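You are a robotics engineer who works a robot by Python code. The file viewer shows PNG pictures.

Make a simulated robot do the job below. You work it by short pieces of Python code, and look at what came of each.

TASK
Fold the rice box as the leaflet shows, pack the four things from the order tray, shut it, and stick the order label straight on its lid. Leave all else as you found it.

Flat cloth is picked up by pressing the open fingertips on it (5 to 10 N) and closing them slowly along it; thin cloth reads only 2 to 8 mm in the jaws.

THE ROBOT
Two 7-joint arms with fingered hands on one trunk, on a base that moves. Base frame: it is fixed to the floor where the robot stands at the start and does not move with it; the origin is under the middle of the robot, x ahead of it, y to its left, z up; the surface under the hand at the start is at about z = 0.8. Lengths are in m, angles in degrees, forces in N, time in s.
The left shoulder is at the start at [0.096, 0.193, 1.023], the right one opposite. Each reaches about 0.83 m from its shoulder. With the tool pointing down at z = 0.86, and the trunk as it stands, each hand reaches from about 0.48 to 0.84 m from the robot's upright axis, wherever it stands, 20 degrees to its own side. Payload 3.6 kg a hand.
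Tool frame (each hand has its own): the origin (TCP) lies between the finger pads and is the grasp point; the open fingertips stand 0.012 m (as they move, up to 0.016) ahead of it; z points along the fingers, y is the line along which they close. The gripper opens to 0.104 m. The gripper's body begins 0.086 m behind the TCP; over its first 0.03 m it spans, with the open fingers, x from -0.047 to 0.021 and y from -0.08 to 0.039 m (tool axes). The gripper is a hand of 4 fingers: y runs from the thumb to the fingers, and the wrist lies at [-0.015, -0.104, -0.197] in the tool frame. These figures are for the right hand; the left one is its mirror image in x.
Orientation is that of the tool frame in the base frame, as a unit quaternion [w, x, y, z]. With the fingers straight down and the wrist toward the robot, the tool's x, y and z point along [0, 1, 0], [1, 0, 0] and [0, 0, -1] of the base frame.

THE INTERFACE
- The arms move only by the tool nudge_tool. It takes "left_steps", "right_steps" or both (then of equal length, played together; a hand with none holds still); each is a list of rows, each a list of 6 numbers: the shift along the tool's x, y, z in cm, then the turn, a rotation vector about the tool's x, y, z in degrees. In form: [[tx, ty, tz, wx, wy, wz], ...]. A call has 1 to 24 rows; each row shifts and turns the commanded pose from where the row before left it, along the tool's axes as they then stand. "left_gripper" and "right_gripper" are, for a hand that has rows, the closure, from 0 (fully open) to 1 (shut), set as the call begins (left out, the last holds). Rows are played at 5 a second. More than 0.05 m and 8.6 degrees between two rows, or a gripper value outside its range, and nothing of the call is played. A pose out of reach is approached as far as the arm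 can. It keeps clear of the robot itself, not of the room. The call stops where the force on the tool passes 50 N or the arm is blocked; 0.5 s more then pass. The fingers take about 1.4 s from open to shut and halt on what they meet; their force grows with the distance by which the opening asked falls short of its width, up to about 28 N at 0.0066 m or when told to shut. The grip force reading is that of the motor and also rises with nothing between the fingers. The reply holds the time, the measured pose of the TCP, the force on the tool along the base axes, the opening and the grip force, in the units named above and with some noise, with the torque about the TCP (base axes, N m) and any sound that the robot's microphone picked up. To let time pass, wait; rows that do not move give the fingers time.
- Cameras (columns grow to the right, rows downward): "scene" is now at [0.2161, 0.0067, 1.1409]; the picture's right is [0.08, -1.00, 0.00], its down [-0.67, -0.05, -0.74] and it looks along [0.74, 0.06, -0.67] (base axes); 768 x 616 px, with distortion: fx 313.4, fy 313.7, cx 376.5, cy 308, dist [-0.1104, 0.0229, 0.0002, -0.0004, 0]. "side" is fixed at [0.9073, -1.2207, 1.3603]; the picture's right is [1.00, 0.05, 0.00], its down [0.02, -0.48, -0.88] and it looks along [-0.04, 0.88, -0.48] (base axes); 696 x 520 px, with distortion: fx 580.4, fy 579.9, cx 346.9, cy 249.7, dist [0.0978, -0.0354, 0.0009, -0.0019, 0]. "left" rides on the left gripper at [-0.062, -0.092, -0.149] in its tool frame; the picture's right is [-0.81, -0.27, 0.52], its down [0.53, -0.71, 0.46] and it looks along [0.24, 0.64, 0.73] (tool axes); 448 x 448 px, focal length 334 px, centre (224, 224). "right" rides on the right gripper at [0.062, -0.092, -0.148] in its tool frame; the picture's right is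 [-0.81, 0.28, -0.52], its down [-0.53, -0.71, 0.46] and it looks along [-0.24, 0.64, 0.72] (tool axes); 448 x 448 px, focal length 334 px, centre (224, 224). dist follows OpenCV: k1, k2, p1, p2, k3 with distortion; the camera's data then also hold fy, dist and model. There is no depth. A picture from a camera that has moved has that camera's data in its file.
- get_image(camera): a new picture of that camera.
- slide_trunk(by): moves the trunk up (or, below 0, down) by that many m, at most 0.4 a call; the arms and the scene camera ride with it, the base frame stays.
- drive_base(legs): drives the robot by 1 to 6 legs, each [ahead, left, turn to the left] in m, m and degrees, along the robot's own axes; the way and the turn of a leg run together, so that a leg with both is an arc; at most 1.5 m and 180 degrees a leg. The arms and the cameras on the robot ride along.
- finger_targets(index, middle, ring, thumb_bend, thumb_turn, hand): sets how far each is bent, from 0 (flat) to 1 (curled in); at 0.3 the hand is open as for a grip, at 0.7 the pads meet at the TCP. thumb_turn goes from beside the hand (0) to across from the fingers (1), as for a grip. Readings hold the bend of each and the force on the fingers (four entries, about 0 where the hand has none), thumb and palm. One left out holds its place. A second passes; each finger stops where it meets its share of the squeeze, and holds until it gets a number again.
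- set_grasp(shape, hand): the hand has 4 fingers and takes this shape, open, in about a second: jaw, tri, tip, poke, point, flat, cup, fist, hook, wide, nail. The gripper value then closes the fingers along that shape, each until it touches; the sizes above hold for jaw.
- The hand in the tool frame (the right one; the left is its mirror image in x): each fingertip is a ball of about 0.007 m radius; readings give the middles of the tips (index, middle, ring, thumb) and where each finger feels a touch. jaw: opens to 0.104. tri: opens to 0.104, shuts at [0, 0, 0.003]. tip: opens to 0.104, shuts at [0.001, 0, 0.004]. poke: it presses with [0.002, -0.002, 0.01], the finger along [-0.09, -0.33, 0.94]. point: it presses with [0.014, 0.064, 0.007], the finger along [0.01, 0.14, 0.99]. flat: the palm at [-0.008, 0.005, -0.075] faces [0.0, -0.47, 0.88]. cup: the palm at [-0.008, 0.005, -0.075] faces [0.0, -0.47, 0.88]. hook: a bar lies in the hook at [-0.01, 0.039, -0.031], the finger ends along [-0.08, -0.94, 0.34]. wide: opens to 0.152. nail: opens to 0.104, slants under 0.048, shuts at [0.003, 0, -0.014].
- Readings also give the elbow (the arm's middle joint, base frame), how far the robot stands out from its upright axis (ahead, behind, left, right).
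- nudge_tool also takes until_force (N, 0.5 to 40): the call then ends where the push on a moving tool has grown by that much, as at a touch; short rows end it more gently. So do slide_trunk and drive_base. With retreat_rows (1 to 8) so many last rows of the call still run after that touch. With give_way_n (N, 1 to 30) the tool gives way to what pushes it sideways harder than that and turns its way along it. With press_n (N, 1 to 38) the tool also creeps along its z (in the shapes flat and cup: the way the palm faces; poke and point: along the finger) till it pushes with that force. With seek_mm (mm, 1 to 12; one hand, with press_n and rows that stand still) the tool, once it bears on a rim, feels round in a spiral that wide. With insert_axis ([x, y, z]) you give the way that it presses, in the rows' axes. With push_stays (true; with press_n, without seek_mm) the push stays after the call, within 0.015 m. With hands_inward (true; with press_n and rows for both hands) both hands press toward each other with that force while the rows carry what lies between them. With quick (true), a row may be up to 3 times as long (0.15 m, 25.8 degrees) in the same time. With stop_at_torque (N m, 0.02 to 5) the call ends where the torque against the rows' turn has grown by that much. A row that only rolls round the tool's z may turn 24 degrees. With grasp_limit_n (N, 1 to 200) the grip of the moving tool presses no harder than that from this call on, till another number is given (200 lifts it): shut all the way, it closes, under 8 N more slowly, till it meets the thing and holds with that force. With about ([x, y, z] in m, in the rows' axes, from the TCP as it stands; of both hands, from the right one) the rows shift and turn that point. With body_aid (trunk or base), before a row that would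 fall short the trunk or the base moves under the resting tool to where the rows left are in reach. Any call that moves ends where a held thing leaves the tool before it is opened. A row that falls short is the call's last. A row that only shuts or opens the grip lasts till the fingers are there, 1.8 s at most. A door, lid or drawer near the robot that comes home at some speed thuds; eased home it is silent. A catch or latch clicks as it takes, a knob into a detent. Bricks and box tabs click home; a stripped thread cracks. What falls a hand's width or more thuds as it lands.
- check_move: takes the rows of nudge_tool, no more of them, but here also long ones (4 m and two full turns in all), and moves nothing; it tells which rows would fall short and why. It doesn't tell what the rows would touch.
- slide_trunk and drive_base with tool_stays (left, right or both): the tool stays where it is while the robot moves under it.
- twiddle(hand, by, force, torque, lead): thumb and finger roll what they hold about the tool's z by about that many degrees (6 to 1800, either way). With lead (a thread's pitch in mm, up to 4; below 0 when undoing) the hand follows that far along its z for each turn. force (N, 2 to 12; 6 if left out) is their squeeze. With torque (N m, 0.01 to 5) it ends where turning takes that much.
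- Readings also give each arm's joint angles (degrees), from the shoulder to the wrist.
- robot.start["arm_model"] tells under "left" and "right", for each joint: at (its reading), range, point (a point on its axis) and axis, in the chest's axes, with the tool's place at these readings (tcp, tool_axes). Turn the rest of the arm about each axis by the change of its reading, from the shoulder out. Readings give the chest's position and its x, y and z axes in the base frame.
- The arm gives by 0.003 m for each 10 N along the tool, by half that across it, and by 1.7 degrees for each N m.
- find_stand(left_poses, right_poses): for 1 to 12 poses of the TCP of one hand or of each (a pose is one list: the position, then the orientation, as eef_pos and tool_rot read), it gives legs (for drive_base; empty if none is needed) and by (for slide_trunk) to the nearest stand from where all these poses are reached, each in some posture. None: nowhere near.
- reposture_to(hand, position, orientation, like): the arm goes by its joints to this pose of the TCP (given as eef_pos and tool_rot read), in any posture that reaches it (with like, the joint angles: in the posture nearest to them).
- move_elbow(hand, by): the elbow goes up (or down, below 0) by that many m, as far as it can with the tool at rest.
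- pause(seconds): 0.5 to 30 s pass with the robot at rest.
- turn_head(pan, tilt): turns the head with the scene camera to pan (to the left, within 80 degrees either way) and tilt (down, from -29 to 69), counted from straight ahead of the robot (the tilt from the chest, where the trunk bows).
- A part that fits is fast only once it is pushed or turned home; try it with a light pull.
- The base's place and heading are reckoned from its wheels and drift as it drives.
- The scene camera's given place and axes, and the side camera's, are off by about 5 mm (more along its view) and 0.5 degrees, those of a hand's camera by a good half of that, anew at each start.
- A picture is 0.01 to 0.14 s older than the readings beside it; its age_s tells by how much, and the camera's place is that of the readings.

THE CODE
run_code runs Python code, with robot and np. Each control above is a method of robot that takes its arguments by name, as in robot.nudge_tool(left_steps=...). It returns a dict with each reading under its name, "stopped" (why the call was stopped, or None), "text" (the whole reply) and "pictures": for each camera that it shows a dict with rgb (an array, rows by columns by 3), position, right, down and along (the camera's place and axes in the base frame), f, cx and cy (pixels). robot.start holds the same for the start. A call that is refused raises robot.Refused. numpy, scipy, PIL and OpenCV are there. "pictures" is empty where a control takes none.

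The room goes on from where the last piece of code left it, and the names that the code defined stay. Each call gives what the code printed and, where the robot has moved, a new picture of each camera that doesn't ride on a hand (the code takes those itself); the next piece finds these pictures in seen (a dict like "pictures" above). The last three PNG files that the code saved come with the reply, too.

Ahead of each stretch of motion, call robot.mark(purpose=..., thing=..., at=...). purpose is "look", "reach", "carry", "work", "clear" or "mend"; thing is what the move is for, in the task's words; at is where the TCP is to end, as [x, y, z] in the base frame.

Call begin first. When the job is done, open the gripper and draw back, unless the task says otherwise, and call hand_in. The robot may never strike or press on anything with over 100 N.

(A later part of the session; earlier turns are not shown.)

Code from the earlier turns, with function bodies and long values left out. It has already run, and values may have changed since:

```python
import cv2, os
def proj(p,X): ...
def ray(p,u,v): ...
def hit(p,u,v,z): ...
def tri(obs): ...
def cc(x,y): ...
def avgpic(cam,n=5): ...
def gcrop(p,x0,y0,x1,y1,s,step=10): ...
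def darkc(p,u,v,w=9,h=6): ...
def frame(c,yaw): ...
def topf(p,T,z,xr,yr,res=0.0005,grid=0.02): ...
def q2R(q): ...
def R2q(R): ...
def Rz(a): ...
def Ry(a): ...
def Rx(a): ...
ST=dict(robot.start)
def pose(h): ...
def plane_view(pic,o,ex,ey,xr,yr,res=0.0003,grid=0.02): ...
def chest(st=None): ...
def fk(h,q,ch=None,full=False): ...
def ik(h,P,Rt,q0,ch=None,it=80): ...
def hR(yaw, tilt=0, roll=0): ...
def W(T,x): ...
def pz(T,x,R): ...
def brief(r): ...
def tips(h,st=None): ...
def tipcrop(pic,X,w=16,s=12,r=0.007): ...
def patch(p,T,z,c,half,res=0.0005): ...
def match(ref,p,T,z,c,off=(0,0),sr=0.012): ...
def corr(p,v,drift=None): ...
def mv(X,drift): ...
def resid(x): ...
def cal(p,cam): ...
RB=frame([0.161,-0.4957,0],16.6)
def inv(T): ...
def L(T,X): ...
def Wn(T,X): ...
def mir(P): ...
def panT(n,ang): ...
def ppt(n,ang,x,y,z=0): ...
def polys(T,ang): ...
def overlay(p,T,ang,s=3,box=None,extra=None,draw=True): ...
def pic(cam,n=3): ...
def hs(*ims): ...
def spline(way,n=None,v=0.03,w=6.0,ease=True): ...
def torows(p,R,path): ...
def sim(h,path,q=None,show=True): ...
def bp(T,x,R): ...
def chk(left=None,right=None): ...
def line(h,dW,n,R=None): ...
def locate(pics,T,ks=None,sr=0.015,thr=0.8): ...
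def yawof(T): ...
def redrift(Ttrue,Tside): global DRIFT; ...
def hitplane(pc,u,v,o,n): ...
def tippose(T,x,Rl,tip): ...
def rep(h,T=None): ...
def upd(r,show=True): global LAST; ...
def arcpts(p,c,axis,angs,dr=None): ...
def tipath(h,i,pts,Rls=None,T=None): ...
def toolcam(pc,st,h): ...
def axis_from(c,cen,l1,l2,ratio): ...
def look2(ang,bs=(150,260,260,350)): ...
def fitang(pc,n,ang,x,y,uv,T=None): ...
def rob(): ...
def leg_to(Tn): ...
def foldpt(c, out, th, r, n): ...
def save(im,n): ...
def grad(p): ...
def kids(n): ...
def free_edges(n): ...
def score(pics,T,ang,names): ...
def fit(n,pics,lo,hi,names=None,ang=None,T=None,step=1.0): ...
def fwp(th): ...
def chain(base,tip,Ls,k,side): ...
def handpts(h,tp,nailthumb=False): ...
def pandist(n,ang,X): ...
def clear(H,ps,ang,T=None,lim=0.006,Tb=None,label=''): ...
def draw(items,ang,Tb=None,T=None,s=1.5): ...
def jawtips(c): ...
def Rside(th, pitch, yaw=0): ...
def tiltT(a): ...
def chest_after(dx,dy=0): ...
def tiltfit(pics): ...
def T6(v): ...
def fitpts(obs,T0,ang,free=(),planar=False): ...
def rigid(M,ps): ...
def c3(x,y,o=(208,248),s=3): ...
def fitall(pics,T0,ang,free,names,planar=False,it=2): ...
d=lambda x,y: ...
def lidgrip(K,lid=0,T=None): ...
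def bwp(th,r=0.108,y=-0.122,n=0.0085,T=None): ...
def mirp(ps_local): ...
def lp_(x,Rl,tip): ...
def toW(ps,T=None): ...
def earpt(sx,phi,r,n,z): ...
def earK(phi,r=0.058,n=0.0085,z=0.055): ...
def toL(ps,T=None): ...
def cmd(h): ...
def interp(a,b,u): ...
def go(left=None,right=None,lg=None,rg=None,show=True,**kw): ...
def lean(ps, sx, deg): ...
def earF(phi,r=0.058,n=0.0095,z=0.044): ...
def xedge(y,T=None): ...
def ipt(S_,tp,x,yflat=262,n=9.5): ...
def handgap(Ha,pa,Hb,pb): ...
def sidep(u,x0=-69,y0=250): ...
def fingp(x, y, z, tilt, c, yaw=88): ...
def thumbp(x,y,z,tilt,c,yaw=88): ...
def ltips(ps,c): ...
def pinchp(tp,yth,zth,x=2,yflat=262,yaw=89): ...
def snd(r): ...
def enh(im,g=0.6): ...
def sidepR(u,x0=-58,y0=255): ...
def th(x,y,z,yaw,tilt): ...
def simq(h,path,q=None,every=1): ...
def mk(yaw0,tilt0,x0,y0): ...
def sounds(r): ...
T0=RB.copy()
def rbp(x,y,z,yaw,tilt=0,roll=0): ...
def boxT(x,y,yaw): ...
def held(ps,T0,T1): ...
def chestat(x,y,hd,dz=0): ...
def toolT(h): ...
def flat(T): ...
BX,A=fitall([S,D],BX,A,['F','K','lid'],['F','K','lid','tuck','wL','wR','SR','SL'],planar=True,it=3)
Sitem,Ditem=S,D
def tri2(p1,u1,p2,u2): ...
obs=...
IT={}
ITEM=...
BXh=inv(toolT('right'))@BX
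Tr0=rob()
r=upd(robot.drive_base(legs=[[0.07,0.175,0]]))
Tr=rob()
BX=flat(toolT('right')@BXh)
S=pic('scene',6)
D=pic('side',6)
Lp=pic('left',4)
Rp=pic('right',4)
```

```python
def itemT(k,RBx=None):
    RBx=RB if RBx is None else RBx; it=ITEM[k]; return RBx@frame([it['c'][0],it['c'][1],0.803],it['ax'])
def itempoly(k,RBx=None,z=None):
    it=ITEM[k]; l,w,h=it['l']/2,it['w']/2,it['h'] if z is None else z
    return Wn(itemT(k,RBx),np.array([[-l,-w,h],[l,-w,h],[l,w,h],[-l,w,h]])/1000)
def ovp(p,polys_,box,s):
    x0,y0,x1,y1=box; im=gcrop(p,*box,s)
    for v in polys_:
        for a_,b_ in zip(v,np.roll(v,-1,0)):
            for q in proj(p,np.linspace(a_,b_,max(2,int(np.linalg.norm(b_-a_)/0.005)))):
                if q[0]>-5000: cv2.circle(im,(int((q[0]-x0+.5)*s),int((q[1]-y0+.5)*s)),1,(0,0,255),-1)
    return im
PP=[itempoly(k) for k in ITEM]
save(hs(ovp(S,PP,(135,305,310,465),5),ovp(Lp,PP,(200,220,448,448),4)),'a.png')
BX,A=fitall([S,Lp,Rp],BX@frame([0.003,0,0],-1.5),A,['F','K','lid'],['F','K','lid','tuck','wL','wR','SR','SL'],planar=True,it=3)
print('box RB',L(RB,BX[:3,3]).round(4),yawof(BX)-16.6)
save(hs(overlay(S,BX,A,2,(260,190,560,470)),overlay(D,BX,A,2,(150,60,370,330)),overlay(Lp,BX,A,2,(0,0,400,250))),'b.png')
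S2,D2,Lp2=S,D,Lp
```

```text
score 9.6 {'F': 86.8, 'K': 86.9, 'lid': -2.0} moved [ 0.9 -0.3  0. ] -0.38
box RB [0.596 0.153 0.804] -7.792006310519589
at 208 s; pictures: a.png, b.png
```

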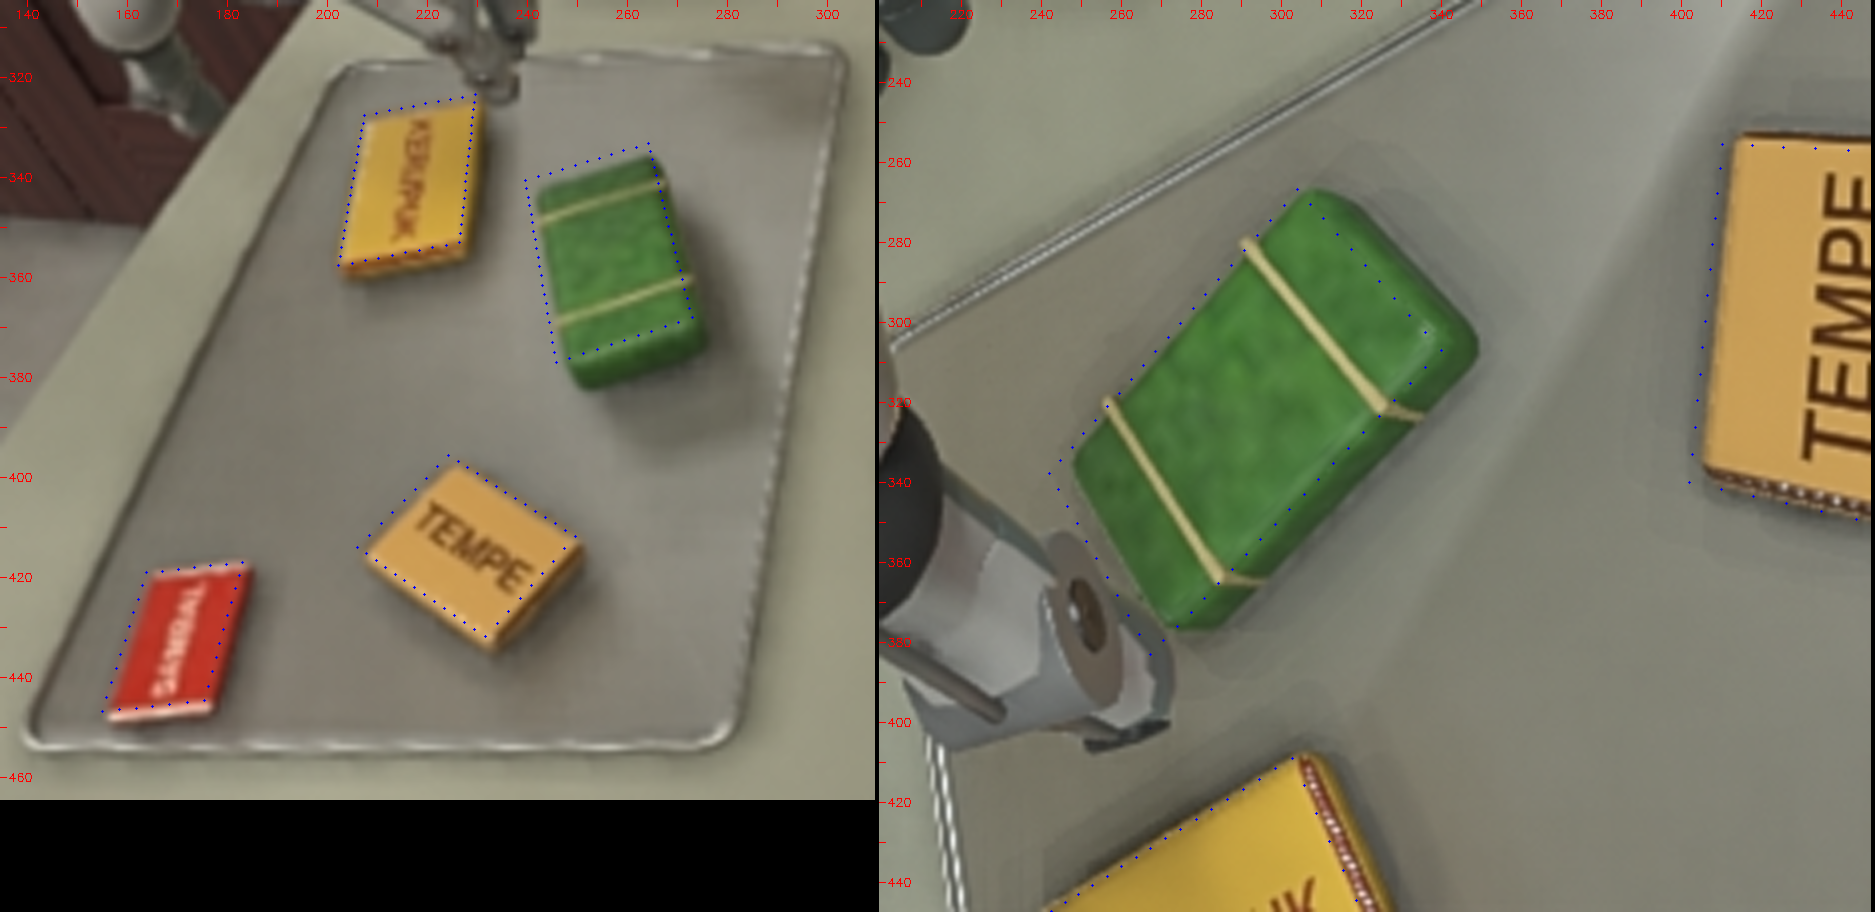

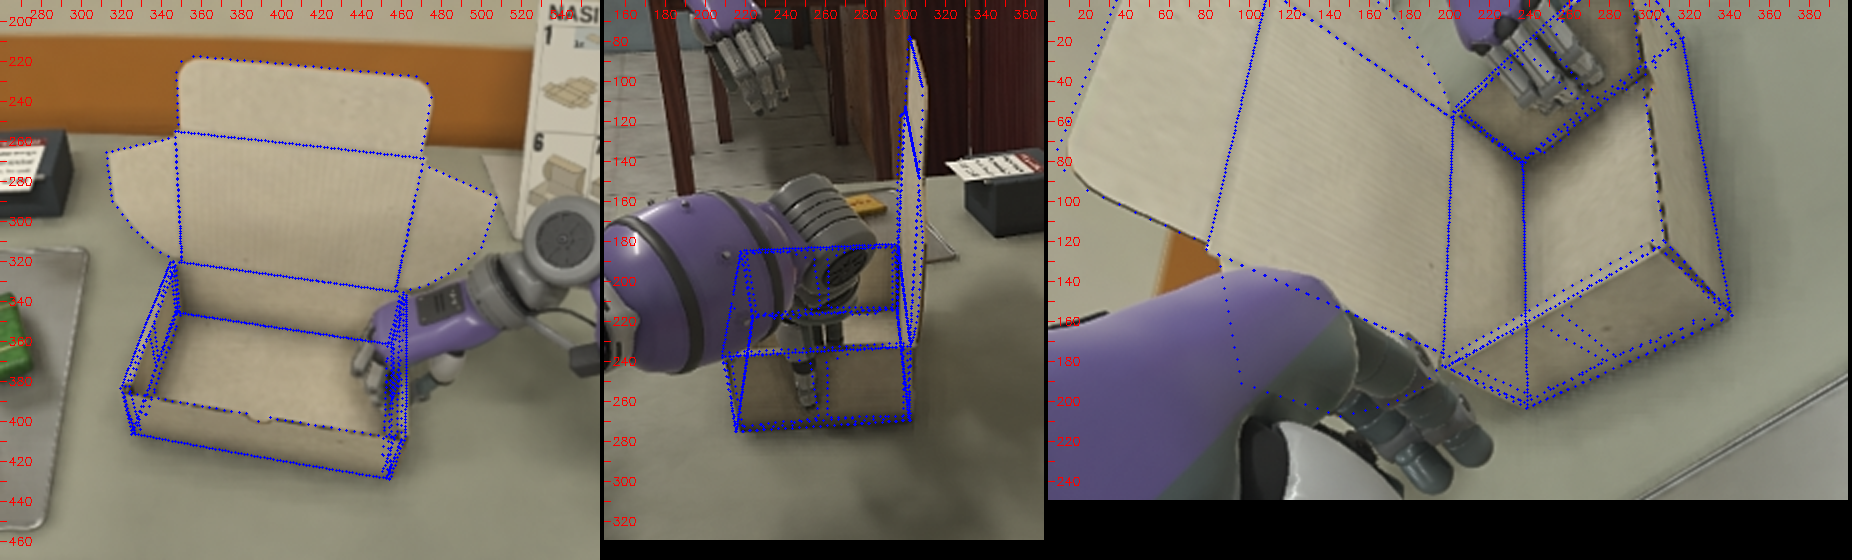

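```python
for k in ITEM: ITEM[k]['c']=(ITEM[k]['c'][0]-0.0015,ITEM[k]['c'][1]-0.002)
XE=-0.2
def lidang(theta,phi=0,psi=0,K=None):
    K=A['K'] if K is None else K
    return {**A,'K':K,'lid':180-theta-K,'tuck':phi,'wL':psi,'wR':psi}
TZ=np.array([0,0,0.003])
def tuckp(theta,phi,lead,roll=40,r=58,y=-45):
    a=lidang(theta,phi); return lp_(ppt('tuck',a,311+r,y,-1.5),hR(0,90-theta+phi+lead,roll),TZ),a
def wingp(theta,psi,psih,rho=50,l=116,d=50,phi=66,K=None):
    a=lidang(theta,phi,psi,K); M=panT('lid',a)[:3,:3]; el,en=M[:,0],M[:,2]; Y=np.array([0,1.,0]); c,s=np.cos(np.radians(psih)),np.sin(np.radians(psih))
    w=-Y*c+en*s; o=-en*c-Y*s; z=-(w*np.cos(np.radians(rho))+el*np.sin(np.radians(rho)))
    return lp_(ppt('wR',a,157+l,-(111+d),-1.5),np.c_[np.cross(o,z),o,z],TZ),a
def simc(h,path,q,ch,every=1,label=''):
    q=np.array(q,float)
    for i,(P,R) in enumerate(path):
        q,e,a_=ik(h,P,R,q,ch,it=25); pts=fk(h,q,ch,True)[2]
        if i%every==0 or i==len(path)-1: print(label,i,q.round(),'err %.0f'%(e*1000+a_),'wrist',(L(BX,pts[5])*1000).round())
    return q
ch=chestat(0.068,0.152,-0.8,-0.1)
pT=[tuckp(np.interp(f,[0,105],[93,86]),f,np.interp(f,[0,30,105],[28,20,-6])) for f in range(0,106,15)]
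pW=[wingp(92,f,np.interp(f,[0,96],[28,76])) for f in range(0,97,16)]+[wingp(t,96,76) for t in range(84,41,-7)]
q0=ST['right_joint angles']
pin=spline([pose('right'),toW(lp_([0,-0.2,0.2],hR(60,10,10),TZ)),toW(pT[0][0])])
q=simc('right',pin,q0,ch,4,'in'); q=simc('right',[toW(p) for p,a in pT],q,ch,1,'tuck')
pin=spline([toW(pT[-1][0]),toW(pW[0][0])]); q=simc('right',pin,q,ch,4,'to wing'); q=simc('right',[toW(p) for p,a in pW],q,ch,2,'wing')
pin=spline([toL(lp_([0,-0.06,0.12],hR(90,0,0),TZ)),toL(pW[0][0])]); q=simc('left',pin,[60,41,-46,90,76,-78,-60],ch,4,'L to wing'); q=simc('left',[toL(p) for p,a in pW],q,ch,2,'L wing')
Hc=handpts('right',jawtips(0.97)); HcL=handpts('left',jawtips(0.97))
for p,a in pT: clear(Hc,toW(p),a,lim=0.004,label='T')
for p,a in pW: clear(Hc,toW(p),a,lim=0.004,label='W %s'%(handgap(Hc,toW(p),HcL,toL(p))[2]))
```

```text
in 0 [ 79.  43. -43.  98.  90. -81. -44.] err 0 wrist [   7. -247.  248.]
in 4 [ 83.  54. -37. 103.  99. -79. -28.] err 0 wrist [ -11. -316.  328.]
in 8 [ 86.  61. -33. 106. 100. -71.  -6.] err 0 wrist [ -34. -350.  380.]
in 12 [ 88.  59. -34. 113.  84. -58.  26.] err 0 wrist [ -55. -319.  392.]
in 16 [ 92.  47. -40. 115.  53. -59.  60.] err 0 wrist [ -61. -235.  384.]
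in 18 [ 93.  38. -43. 114.  39. -63.  72.] err 0 wrist [ -60. -185.  376.]
tuck 0 [ 93.  38. -43. 114.  39. -63.  72.] err 0 wrist [ -60. -185.  376.]
tuck 1 [ 86.  41. -43. 123.  24. -57.  75.] err 0 wrist [ -93. -185.  341.]
tuck 2 [ 76.  42. -42. 128.   7. -50.  77.] err 0 wrist [-118. -185.  299.]
tuck 3 [ 66.  40. -40. 130. -11. -41.  78.] err 0 wrist [-134. -185.  256.]
tuck 4 [ 54.  36. -35. 129. -30. -28.  81.] err 0 wrist [-140. -185.  211.]
tuck 5 [ 41.  23. -23. 124. -51.  -7.  83.] err 0 wrist [-136. -185.  165.]
tuck 6 [ 33.   2.  -7. 116. -56.  23.  72.] err 0 wrist [-123. -185.  120.]
tuck 7 [ 34.  -5.  -1. 106. -48.  43.  54.] err 0 wrist [-100. -185.   80.]
to wing 0 [ 33.  -3.  -3. 108. -47.  37.  56.] err 0 wrist [-107. -186.   85.]
to wing 4 [ 31.   6. -10. 118. -45.   9.  66.] err 0 wrist [-135. -188.  116.]
to wing 8 [ 39.  24. -22. 129. -29. -30.  74.] err 0 wrist [-153. -193.  172.]
to wing 12 [ 51.  29. -22. 132.  -3. -62.  72.] err 0 wrist [-142. -203.  244.]
to wing 16 [ 63.  29. -18. 127.  16. -85.  75.] err 0 wrist [-106. -219.  304.]
to wing 20 [ 73.  31. -19. 117.  31. -96.  81.] err 0 wrist [ -64. -236.  343.]
wing 0 [ 74.  33. -20. 117.  32. -95.  82.] err 0 wrist [ -64. -236.  343.]
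wing 2 [  77.   31.  -30.  125.   20. -109.  101.] err 0 wrist [-105. -182.  345.]
wing 4 [ 111.   39.  -74.  124.   38. -114.  148.] err 0 wrist [-125. -114.  345.]
wing 6 [ 130.   27.  -95.  113.   57. -115.  172.] err 9 wrist [-111.  -46.  349.]
wing 8 [ 119.   35.  -93.  127.   33. -115.  172.] err 43 wrist [-152.  -85.  296.]
wing 10 [  55.   10.  -53.  129.  -57. -114.  121.] err 0 wrist [-223.  -40.  214.]
wing 12 [ 39.  10. -52. 124. -75. -95. 136.] err 0 wrist [-247.  -40.  136.]
wing 13 [ 35.  11. -52. 119. -83. -89. 147.] err 0 wrist [-251.  -40.   95.]
L to wing 0 [ 92.  27. -42.  83.  89. -94. -47.] err 0 wrist [ 14. 173. 320.]
L to wing 4 [ 93.  34. -45.  85.  93. -84. -35.] err 0 wrist [  5. 205. 319.]
L to wing 8 [ 91.  39. -44.  88.  92. -74. -17.] err 0 wrist [-12. 236. 318.]
L to wing 12 [ 89.  45. -43.  94.  85. -65.   9.] err 0 wrist [-36. 253. 319.]
L to wing 16 [ 89.  48. -44.  99.  73. -61.  39.] err 0 wrist [-55. 254. 325.]
L to wing 20 [ 90.  49. -44. 101.  62. -64.  64.] err 0 wrist [-63. 245. 335.]
L to wing 23 [ 91.  48. -45. 102.  56. -69.  78.] err 0 wrist [-64. 236. 343.]
L wing 0 [ 92.  48. -45. 102.  56. -68.  78.] err 0 wrist [-64. 236. 343.]
L wing 2 [ 92.  48. -48. 115.  41. -82. 102.] err 0 wrist [-105.  183.  344.]
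L wing 4 [  95.   41.  -55.  121.   31. -103.  121.] err 0 wrist [-126.  114.  345.]
L wing 6 [ 112.   33.  -76.  117.   37. -115.  148.] err 0 wrist [-119.   40.  345.]
L wing 8 [ 110.   37.  -87.  130.   21. -115.  163.] err 0 wrist [-181.   40.  283.]
L wing 10 [  83.   37.  -76.  135.  -17. -115.  152.] err 0 wrist [-223.   40.  213.]
L wing 12 [  62.   37.  -71.  131.  -48. -101.  155.] err 0 wrist [-247.   40.  135.]
L wing 13 [ 53.  35. -68. 126. -60. -94. 160.] err 0 wrist [-251.   40.   95.]
T idxD-tuck:-2 thD-tuck:-1 midD-tuck:3
T idxD-tuck:-2 thD-tuck:-1 midD-tuck:3
T idxD-tuck:-2 thD-tuck:-1 midD-tuck:2
T idxD-tuck:-1 thD-tuck:-0 midD-tuck:2
T idxD-tuck:-1 thD-tuck:-0 midD-tuck:1 ringD-tuck:3
T idxD-tuck:-0 thD-tuck:0 midD-tuck:1 ringD-tuck:2
T midD-tuck:-0 thD-tuck:0 idxD-tuck:0 ringD-tuck:1
T midD-tuck:-1 ringD-tuck:-1 thD-tuck:0 idxD-tuck:0
W 279 midD-wR:-5 ringD-wR:-4 thD-wR:-1 idxD-wR:2
W 245 ringD-wR:-4 midD-wR:-3 thD-wR:-1 idxD-wR:1
W 204 ringD-wR:-2 midD-wR:-2 thD-wR:-0 idxD-wR:1
W 157 midD-wR:-1 thD-wR:0 ringD-wR:0 idxD-wR:0
W 107 idxD-wR:-0 thD-wR:0 midD-wR:1 ringD-wR:3
W 56 idxD-wR:-1 thD-wR:-0 midD-wR:1
W -16 idxD-wR:-2 thD-wR:-1 midD-wR:2
W -16 idxD-wR:-2 thD-wR:-1 midD-wR:2
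W -16 idxD-wR:-2 thD-wR:-1 midD-wR:2
W -16 idxD-wR:-2 thD-wR:-1 midD-wR:2
W -16 idxD-wR:-2 thD-wR:-1 midD-wR:2
W -16 idxD-wR:-2 thD-wR:-1 midD-wR:2
W -16 idxD-wR:-2 thD-wR:-1 midD-wR:2
W -16 idxD-wR:-2 thD-wR:-1 midD-wR:2
at 208 s; pictures: none, as the robot has not moved
```

```python
def hs_R(al,be,ga=0):
    # right hand in handshake: tool z at azimuth al, pitched down be, rolled ga about z
    R0=np.array([[0,0,1],[0,-1,0],[1,0,0.]]); return Rz(al)@Ry(be)@R0@Rz(ga)
def wingp(theta,psi,al,be,ga=0,l=112,d=52,phi=66,K=None):
    a=lidang(theta,phi,psi,K); return lp_(ppt('wR',a,157+l,-(111+d),-1.5),hs_R(al,be,ga),TZ),a
for roll in (62,78):
    pT=[tuckp(np.interp(f,[0,105],[93,86]),f,np.interp(f,[0,30,105],[28,20,-6]),roll=roll,y=-84) for f in range(0,106,15)]
    pin=spline([pose('right'),toW(lp_([0,-0.2,0.2],hR(60,10,20),TZ)),toW(pT[0][0])])
    q=simc('right',pin,q0,ch,8,'in'); q=simc('right',[toW(p) for p,a in pT],q,ch,2,'tuck')
    for p,a in pT[::2]+pT[-1:]: clear(Hc,toW(p),a,lim=0.012,label='T')
pW=[wingp(92,f,np.interp(f,[0,96],[62,22]),np.interp(f,[0,96],[15,25])) for f in range(0,97,16)]+[wingp(t,96,22,np.interp(t,[42,92],[12,25])) for t in range(84,41,-7)]
pin=spline([toW(pT[-1][0]),toW(pW[0][0])]); q=simc('right',pin,q,ch,4,'to wing'); q=simc('right',[toW(p) for p,a in pW],q,ch,2,'wing')
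pin=spline([toL(lp_([0,-0.06,0.12],hR(90,0,0),TZ)),toL(pW[0][0])]); q=simc('left',pin,[60,41,-46,90,76,-78,-60],ch,6,'L to wing'); q=simc('left',[toL(p) for p,a in pW],q,ch,2,'L wing')
for p,a in pW: clear(Hc,toW(p),a,lim=0.012,label='W %s'%(handgap(Hc,toW(p),HcL,toL(p))[2]))
```

```text
in 0 [ 79.  42. -43.  97.  90. -81. -44.] err 0 wrist [  11. -246.  246.]
in 8 [ 87.  58. -34.  97. 110. -76. -12.] err 0 wrist [   0. -367.  363.]
in 16 [ 79.  55. -30. 108.  88. -40.  34.] err 0 wrist [ -31. -323.  338.]
in 19 [ 78.  47. -33. 110.  60. -35.  62.] err 0 wrist [ -33. -268.  319.]
tuck 0 [ 78.  47. -32. 110.  60. -35.  62.] err 0 wrist [ -33. -268.  319.]
tuck 2 [ 63.  48. -28. 118.  43. -14.  55.] err 0 wrist [ -70. -268.  258.]
tuck 4 [ 53.  47. -29. 116.  31.  10.  44.] err 0 wrist [ -80. -268.  190.]
tuck 6 [ 52.  44. -34. 105.  19.  37.  35.] err 0 wrist [ -60. -268.  123.]
tuck 7 [ 54.  41. -36.  96.  13.  50.  32.] err 0 wrist [ -38. -268.   94.]
T idxD-tuck:-3 thD-tuck:-1 midD-tuck:4 idxM-tuck:8 ringD-tuck:10 thP-tuck:11
T idxD-tuck:-2 thD-tuck:-1 midD-tuck:3 ringD-tuck:8 idxM-tuck:10 thP-tuck:11
T idxD-tuck:-1 thD-tuck:-0 midD-tuck:2 ringD-tuck:5 thP-tuck:11
T midD-tuck:-0 thD-tuck:0 idxD-tuck:0 ringD-tuck:1 thP-tuck:10
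T ringD-tuck:-1 midD-tuck:-1 thD-tuck:0 idxD-tuck:1 thP-tuck:9
in 0 [ 79.  42. -43.  97.  90. -81. -44.] err 0 wrist [  11. -245.  246.]
in 8 [ 87.  57. -34.  96. 111. -77. -13.] err 0 wrist [   4. -369.  361.]
in 16 [ 70.  49. -20. 101. 107. -44.  14.] err 0 wrist [  -9. -352.  305.]
in 20 [ 70.  41. -26. 103.  87. -26.  37.] err 0 wrist [ -10. -283.  270.]
tuck 0 [ 70.  41. -25. 103.  87. -26.  37.] err 0 wrist [ -10. -283.  270.]
tuck 2 [ 56.  29. -11. 106. 107. -29. -13.] err 0 wrist [ -30. -283.  222.]
tuck 4 [ 50.  13.   3. 102. 118. -49. -50.] err 0 wrist [ -30. -283.  172.]
tuck 6 [ 52.   5.   9.  91. 124. -70. -78.] err 0 wrist [  -6. -283.  125.]
tuck 7 [ 55.   4.  11.  83. 126. -81. -91.] err 0 wrist [  14. -283.  106.]
T idxD-tuck:-4 thD-tuck:-1 midD-tuck:4 idxM-tuck:8 thP-tuck:9
T idxD-tuck:-2 thD-tuck:-1 midD-tuck:3 ringD-tuck:9 thP-tuck:10 idxM-tuck:10
T idxD-tuck:-1 thD-tuck:-0 midD-tuck:2 ringD-tuck:5 thP-tuck:10
T midD-tuck:-0 thD-tuck:0 idxD-tuck:0 ringD-tuck:1 thP-tuck:10
T ringD-tuck:-2 midD-tuck:-1 thD-tuck:0 idxD-tuck:1 thP-tuck:9
to wing 0 [ 53.   3.  12.  85. 126. -78. -88.] err 0 wrist [   7. -284.  103.]
to wing 4 [ 47.   1.  14.  93. 121. -66. -73.] err 0 wrist [ -26. -287.   97.]
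to wing 8 [ 40.   3.  11. 104. 111. -46. -49.] err 0 wrist [ -66. -288.  108.]
to wing 12 [ 36.  16.   2. 115.  75. -24.   8.] err 0 wrist [ -96. -287.  145.]
to wing 16 [ 40.   8.   9. 121.  42. -46.  47.] err 0 wrist [-103. -286.  189.]
to wing 20 [ 46.  10.   8. 122.  33. -63.  67.] err 0 wrist [ -96. -288.  227.]
wing 0 [ 46.  11.   8. 122.  33. -63.  68.] err 0 wrist [ -96. -288.  227.]
wing 2 [ 42.   5.   0. 134.   6. -70.  80.] err 0 wrist [-146. -233.  240.]
wing 4 [ 42.  -3. -13. 137. -24. -79.  89.] err 0 wrist [-176. -161.  252.]
wing 6 [ 46. -10. -26. 130. -49. -89.  98.] err 0 wrist [-178.  -81.  263.]
wing 8 [ 39.  -6. -31. 134. -53. -85. 105.] err 0 wrist [-210.  -82.  234.]
wing 10 [ 31.  -2. -34. 136. -57. -80. 114.] err 0 wrist [-234.  -84.  200.]
wing 12 [ 24.   1. -36. 134. -63. -73. 124.] err 0 wrist [-252.  -84.  162.]
wing 13 [ 21.   2. -36. 133. -66. -69. 130.] err 0 wrist [-258.  -85.  141.]
L to wing 0 [ 92.  27. -42.  82.  90. -94. -48.] err 0 wrist [ 17. 176. 318.]
L to wing 6 [ 90.  34. -41.  79. 102. -81. -37.] err 0 wrist [ 14. 245. 294.]
L to wing 12 [ 79.  40. -31.  82. 106. -65. -15.] err 0 wrist [-18. 304. 255.]
L to wing 18 [ 66.  44. -23.  93.  97. -44.  19.] err 0 wrist [-65. 314. 228.]
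L to wing 24 [ 61.  46. -22. 102.  68. -34.  66.] err 0 wrist [-93. 293. 226.]
L to wing 25 [ 60.  45. -21. 103.  62. -35.  73.] err 0 wrist [-96. 288. 227.]
L wing 0 [ 60.  45. -21. 103.  62. -35.  73.] err 0 wrist [-96. 288. 227.]
L wing 2 [ 51.  38. -13. 120.  29. -51.  97.] err 0 wrist [-146.  233.  239.]
L wing 4 [ 51.  27. -17. 131.   5. -72. 105.] err 0 wrist [-176.  161.  251.]
L wing 6 [ 55.  13. -26. 131. -19. -90. 107.] err 0 wrist [-178.   81.  263.]
L wing 8 [ 45.  13. -25. 136. -24. -83. 108.] err 0 wrist [-210.   82.  233.]
L wing 10 [ 35.  13. -24. 139. -29. -74. 112.] err 0 wrist [-234.   83.  200.]
L wing 12 [ 25.  12. -23. 138. -35. -62. 117.] err 0 wrist [-252.   84.  162.]
L wing 13 [ 21.  11. -22. 136. -38. -55. 120.] err 0 wrist [-258.   85.  141.]
W 301 ringD-wR:-4 midD-wR:-1 thD-wR:-1 idxD-wR:0 midM-wR:6 idxM-wR:8 ringM-wR:9
W 296 ringD-wR:-2 midD-wR:-1 thD-wR:-0 idxD-wR:0 midM-wR:9 idxM-wR:11 ringM-wR:11
W 283 ringD-wR:-0 midD-wR:-0 thD-wR:-0 idxD-wR:0 midM-wR:11
W 264 idxD-wR:-0 thD-wR:0 midD-wR:0 ringD-wR:2 thP-wR:10
W 209 idxD-wR:-1 thD-wR:-0 midD-wR:1 ringD-wR:3 thP-wR:7
W 142 idxD-wR:-1 thD-wR:-0 midD-wR:1 thP-wR:4 ringD-wR:5
W 66 idxD-wR:-3 thD-wR:-1 midD-wR:1 thP-wR:1 ringD-wR:6
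W 68 idxD-wR:-3 thD-wR:-1 midD-wR:1 thP-wR:1 ringD-wR:6
W 69 idxD-wR:-2 thD-wR:-1 thP-wR:1 midD-wR:1 ringD-wR:6
W 70 idxD-wR:-2 thD-wR:-1 thP-wR:0 midD-wR:1 ringD-wR:6
W 72 idxD-wR:-2 thD-wR:-1 thP-wR:1 midD-wR:1 ringD-wR:6
W 73 idxD-wR:-2 thD-wR:-1 midD-wR:1 thP-wR:1 ringD-wR:6
W 73 idxD-wR:-2 thD-wR:-1 midD-wR:1 thP-wR:2 ringD-wR:6
W 74 idxD-wR:-2 thD-wR:-1 ringD-TR:0 midD-wR:1 ringD-SR:2 thP-wR:2 ringD-IR:3 ringD-eFR:5 ringD-wR:6
at 208 s; pictures: none, as the robot has not moved
```

```python
def grasp_pose(k,z,roll=0,tilt=0,dx=0):
    it=ITEM[k]; T=itemT(k); R=RB[:3,:3]@hR(it['ax']-90,tilt,roll)
    p=W(T,[dx,0,0]); p[2]=z; return (p,R)
def cl(w): return float(np.clip(1-w/0.104,0,1))
pr=pose('right'); up_=lambda ps,d:(ps[0]+[0,0,d],ps[1])
park=toW(lp_([0.03,-0.225,0.26],hR(55,10,28),TZ))
pRr=[pr,up_(pr,0.004)]+spline([up_(pr,0.004),up_(pr,0.07),toW(lp_([0,-0.16,0.17],hR(80,3,8),TZ)),park],v=0.03)
gl=grasp_pose('sam',0.965,roll=10,tilt=2,dx=-0.002)
pL=spline([pose('left'),gl],n=len(pRr))
sim('left',pL); sim('right',pRr)
robot.mark(purpose='clear',thing='right side wall of the rice box',at=park[0].tolist())
r=go(left=pL,right=pRr,rg=0.55,lg=cl(0.047))
robot.mark(purpose='reach',thing='sambal sachet on the order tray',at=(gl[0]-[0,0,0.1]).tolist())
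r=upd(robot.slide_trunk(by=-0.1)); print(sounds(r)); print(ST['chest position'],ST['stands out'])
S=pic('scene',4); D=pic('side',4); Lp=pic('left',4); Rp=pic('right',4)
PP=[itempoly(k) for k in ITEM]
save(hs(ovp(Lp,PP,(0,0,448,448),2),overlay(Rp,BX,A,2,(0,0,448,448),draw=False)),'a.png')
save(hs(overlay(S,BX,A,4),overlay(D,BX,A,3)),'b.png')
```

```text
left worst 0.0 max step 7 end [  1.  69.  30.  99. 108. -82. -81.]
right worst 0.0 max step 6 end [ 82.  51. -39.  77. 111. -81. -23.]
t=212.2 stopped: None | left joints allow a turn about the tool's z of: [120.0, -150.0] right joints allow a turn about the tool's z of: [170.0, -50.0]
  left [0.426 0.175 0.966] F [-0.2, 0.4, 0.3] open 0.0472 ff [0.0, 0.0, 0.0, 0.0, 0.0, 0.0] q [7, 64, 30, 100, 103, -87, -79]
  right [ 0.754 -0.397  1.067] F [0.5, 0.5, -0.1] open 0.0466 ff [0.1, 0.0, 0.0, 0.0, 0.2, 0.0] q [79, 48, -32, 77, 106, -85, -22]
t=214.0 stopped: None | 
  left [0.427 0.175 0.866] F [-0.4, 0.0, -0.4] open 0.0472 ff [0.0, 0.1, 0.0, 0.1, 0.0, 0.0] q [15, 58, 36, 103, 100, -94, -78]
  right [ 0.754 -0.398  0.967] F [-0.1, -0.5, -0.3] open 0.0466 ff [0.1, 0.0, 0.1, 0.0, 0.0, 0.0] q [78, 43, -15, 84, 98, -93, -17]
[]
[0.2414, -0.3127, 1.1294] [0.609, 0.273, 0.602, 0.491]
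at 214 s; pictures: scene, side, a.png, b.png
```

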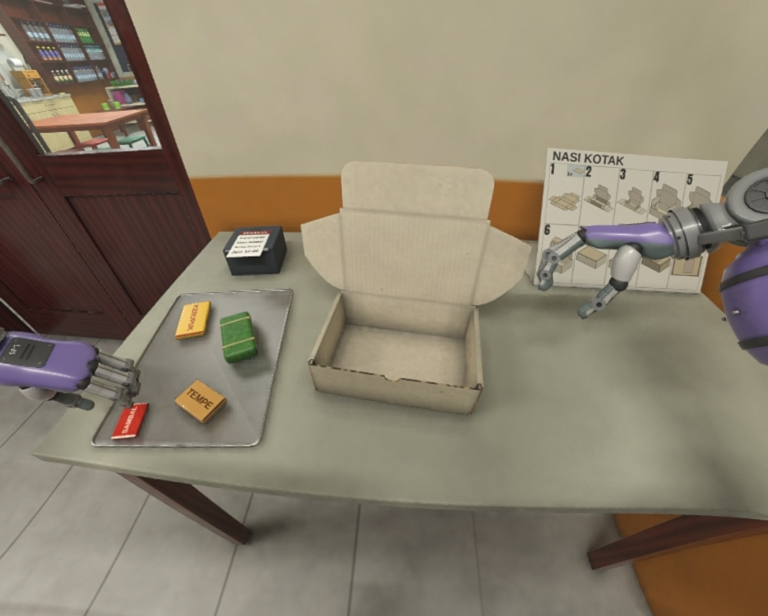

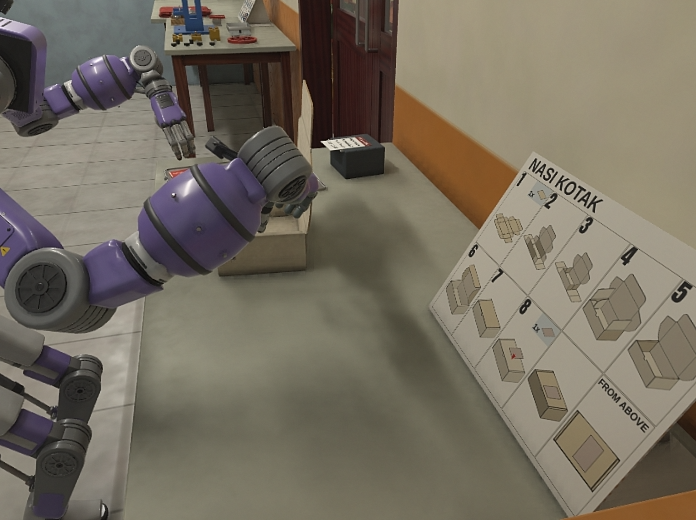

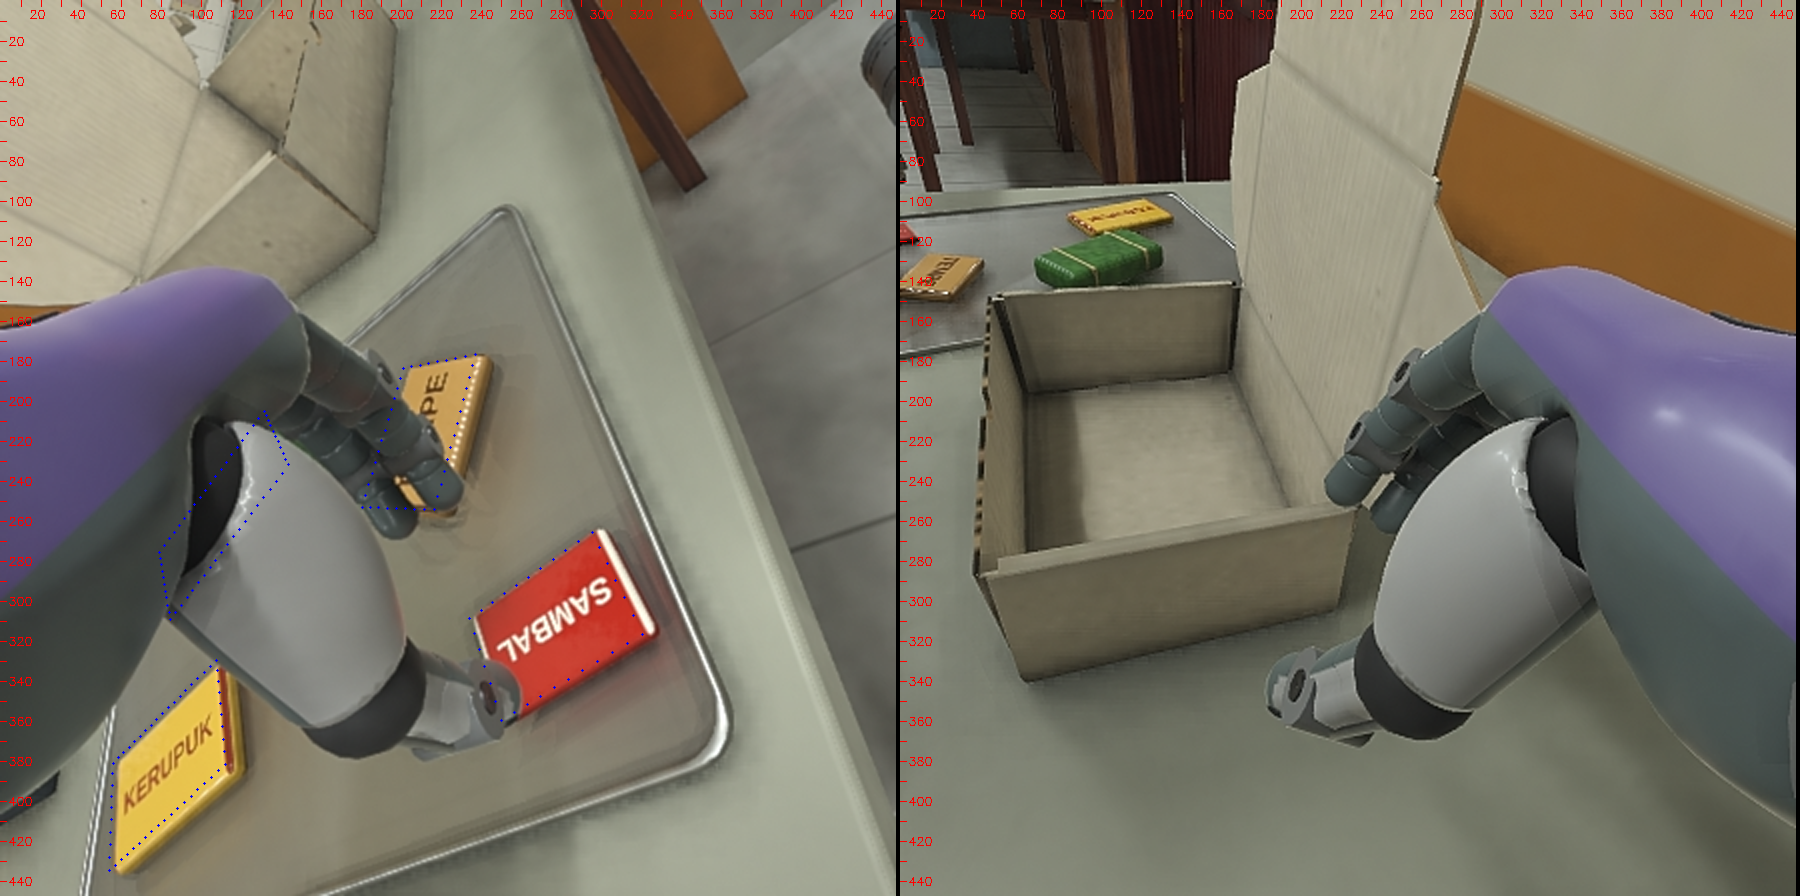

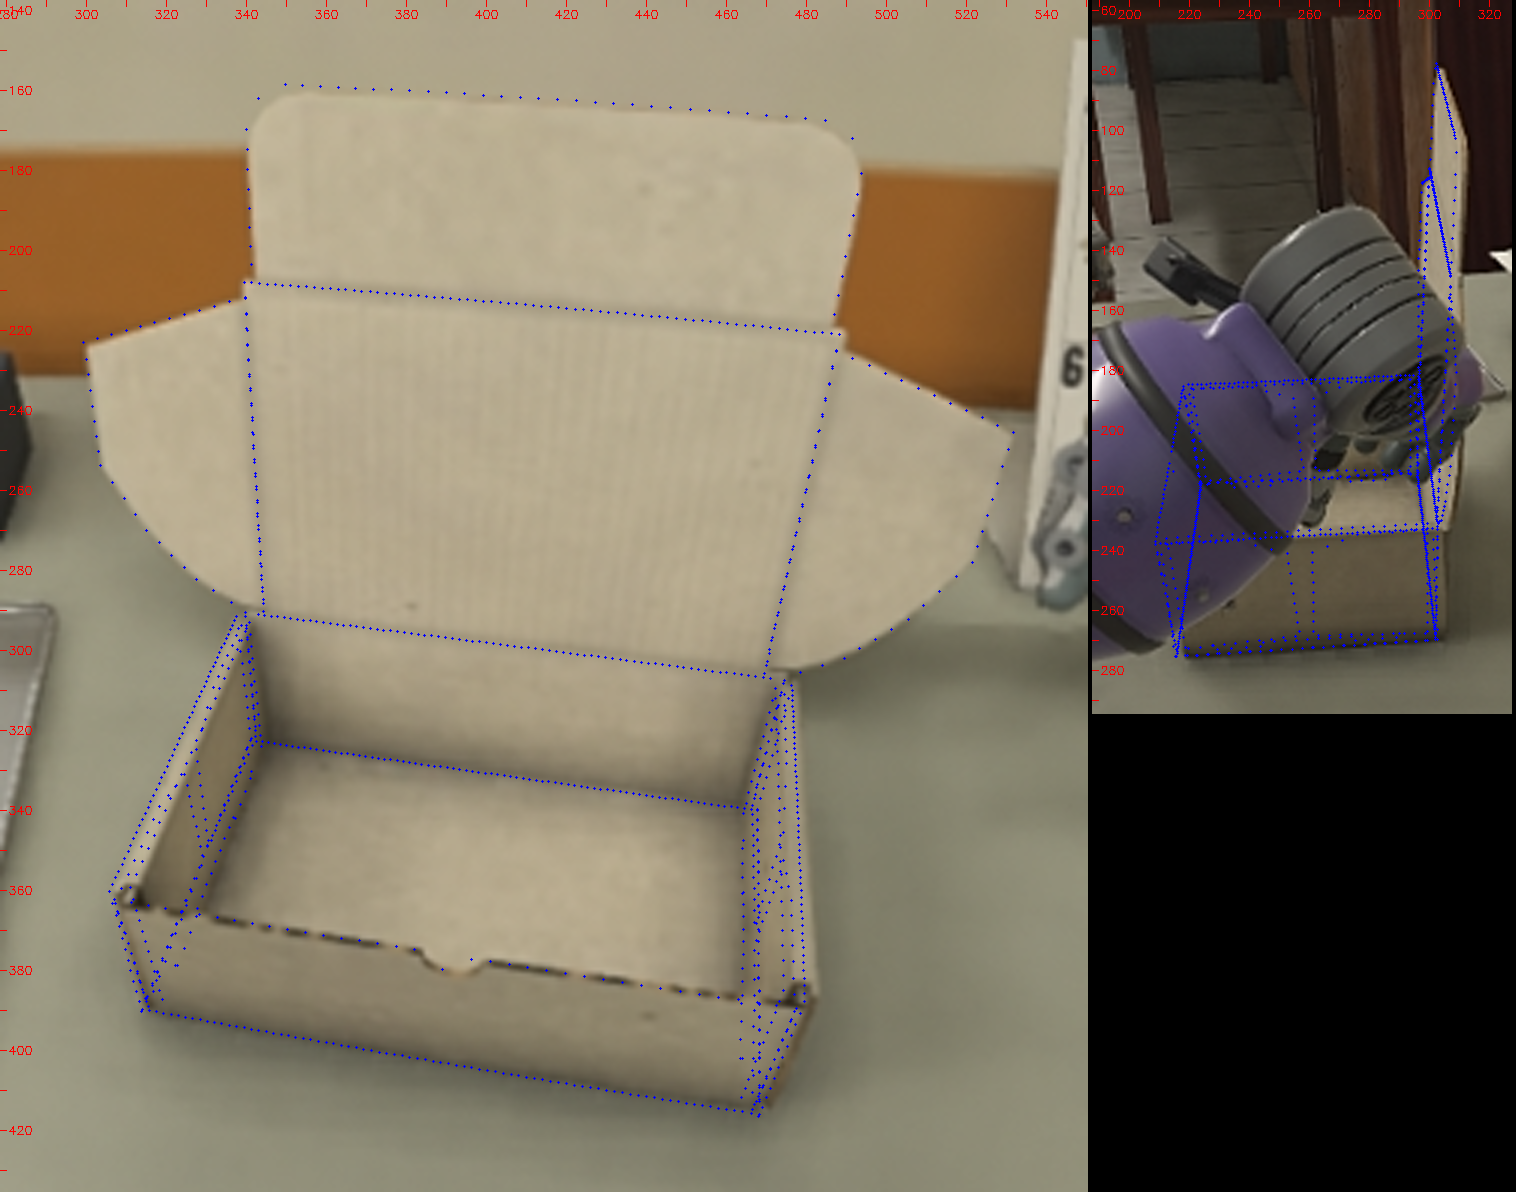

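```python
BX,A=fitall([S,Lp,Rp],BX,A,['F','K','lid'],['F','K','lid','tuck','wL','wR','SR','SL'],planar=True,it=3)
ITEM['sam']['c']=(ITEM['sam']['c'][0]-0.001,ITEM['sam']['c'][1]-0.001)
g=grasp_pose('sam',0.8135,roll=10,tilt=2,dx=-0.002)
robot.mark(purpose='reach',thing='sambal sachet on the order tray',at=g[0].tolist())
r=go(left=[up_(g,0.028),up_(g,0.011)],show=False)
r=go(left=[up_(g,0.006),up_(g,0.002),up_(g,-0.002)],until_force=2.5)
print((tips('left')[:,2]*1000).round(1), (L(itemT('sam'),tips('left'))*1000).round(1).tolist(), ST['left_touch'])
Lp=pic('left'); save(ovp(Lp,[itempoly('sam')],(130,200,380,448),4),'a.png')
```

```text
score 10.4 {'F': 86.7, 'K': 86.6, 'lid': -0.7} moved [ 1.  -3.9  0. ] 0.86
t=215.9 stopped: stopped in row 3 (left hand): the force on the tool changed by as much as was asked; the commanded pose now lies on the row's line, as far along as the tool got | left joints allow a turn about the tool's z of: [130.0, -360.0] stopped in row 3 (left hand): the force on the tool changed by as much as was asked; the commanded pose now lies on the row's line, as far along as the tool got
  left [0.427 0.174 0.818] F [-0.8, -0.1, -0.4] open 0.0473 ff [0.0, 0.0, 0.0, 0.0, 0.6, 0.0] q [14, 55, 32, 101, 96, -90, -82]
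  right [ 0.754 -0.397  0.967] F [-0.5, 0.5, -0.4] open 0.0466 ff [0.1, 0.0, 0.1, 0.1, 0.1, 0.1] q [78, 43, -15, 84, 98, -93, -17]
[813.8 817.2 823.4 814.3] [[-7.2, -30.4, 10.8], [8.9, -29.3, 14.2], [25.1, -30.6, 20.4], [-2.5, 32.3, 11.3]] [None, None, None, [-0.0041, -0.036, 0.012]]
at 216 s; pictures: scene, side, a.png
```

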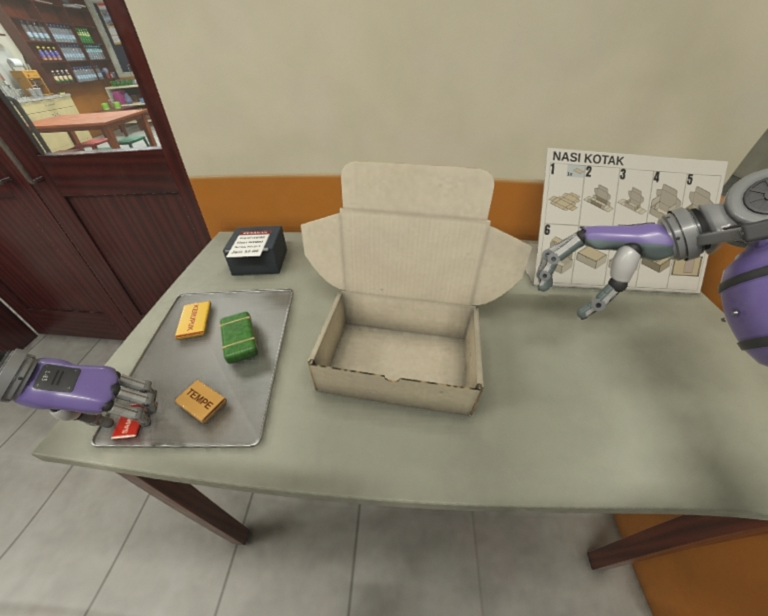

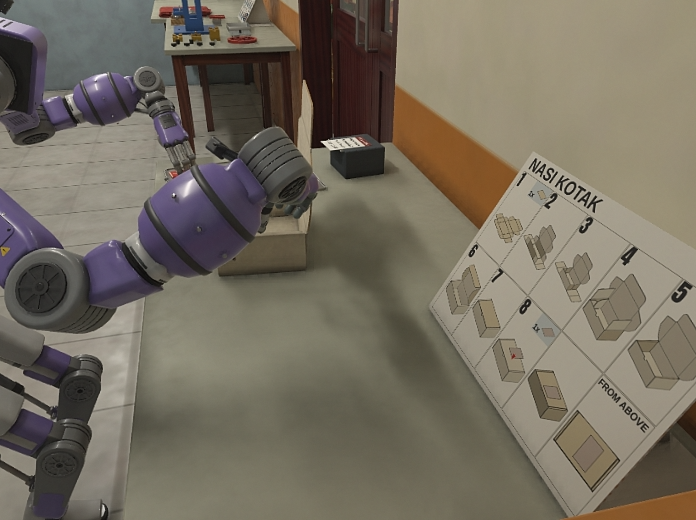

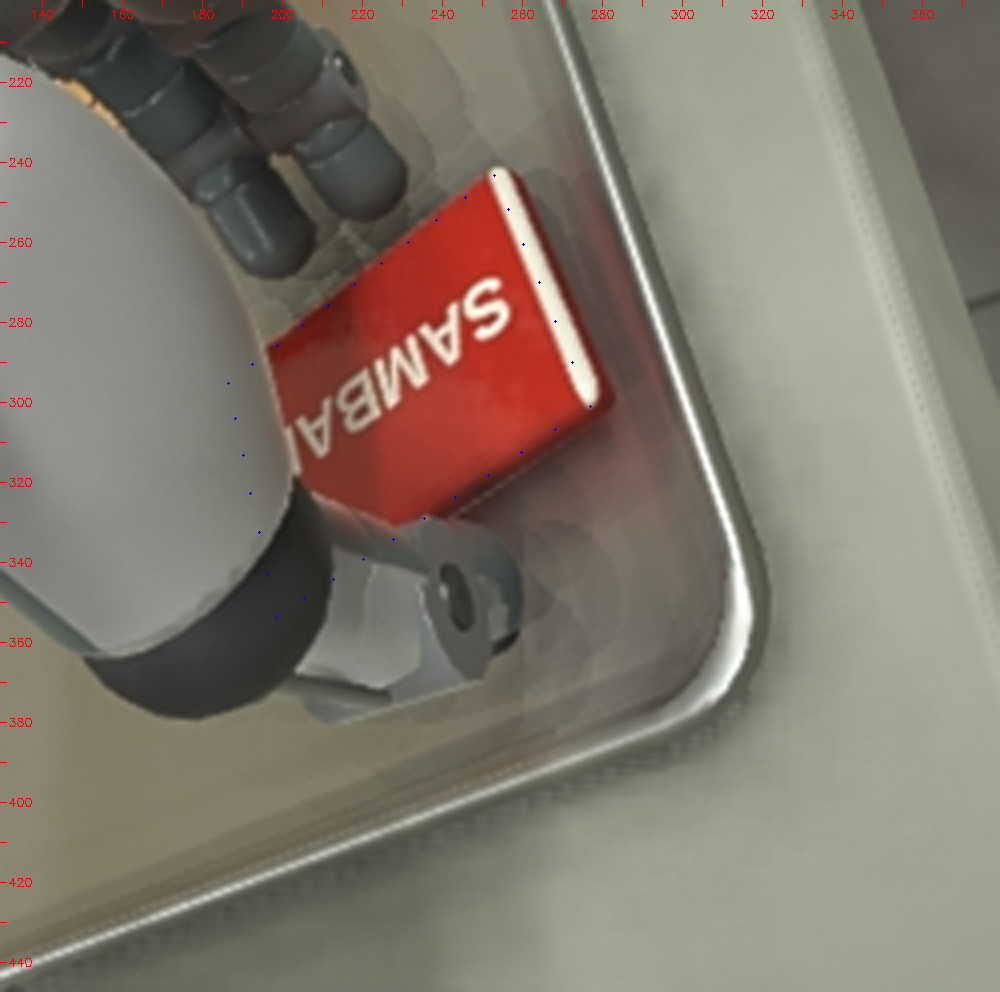

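```python
robot.mark(purpose='reach',thing='sambal sachet on the order tray',at=pose('left')[0].tolist())
r=upd(robot.nudge_tool(left_steps=[[0]*6]*3,press_n=3,left_gripper=0.8,grasp_limit_n=8))
print((tips('left')[:,2]*1000).round(1), (L(itemT('sam'),tips('left'))*1000).round(1).tolist(), ST['left_touch'],ST['left_finger_force'])
Lp=pic('left'); save(ovp(Lp,[itempoly('sam')],(130,200,380,448),4),'a.png')
```

```text
t=217.6 stopped: None | left joints allow a turn about the tool's z of: [130.0, -360.0]
  left [0.428 0.174 0.818] F [0.2, -1.0, 3.2] open 0.0337 ff [3.0, 1.2, 0.0, 0.0, 3.8, 0.0] q [14, 55, 32, 101, 96, -90, -82]
  right [ 0.754 -0.397  0.966] F [0.3, 0.4, 0.4] open 0.0466 ff [0.1, 0.1, 0.0, 0.1, 0.0, 0.0] q [78, 43, -15, 84, 98, -93, -17]
[814.  817.8 823.7 814. ] [[-6.1, -25.1, 11.0], [10.6, -23.5, 14.8], [26.2, -19.3, 20.7], [-0.8, 23.2, 11.0]] [[-0.0065, 0.0201, 0.006], [0.01, 0.0196, 0.0089], None, [-0.0009, -0.0188, 0.0061]] 5.1
at 218 s; pictures: scene, side, a.png
```

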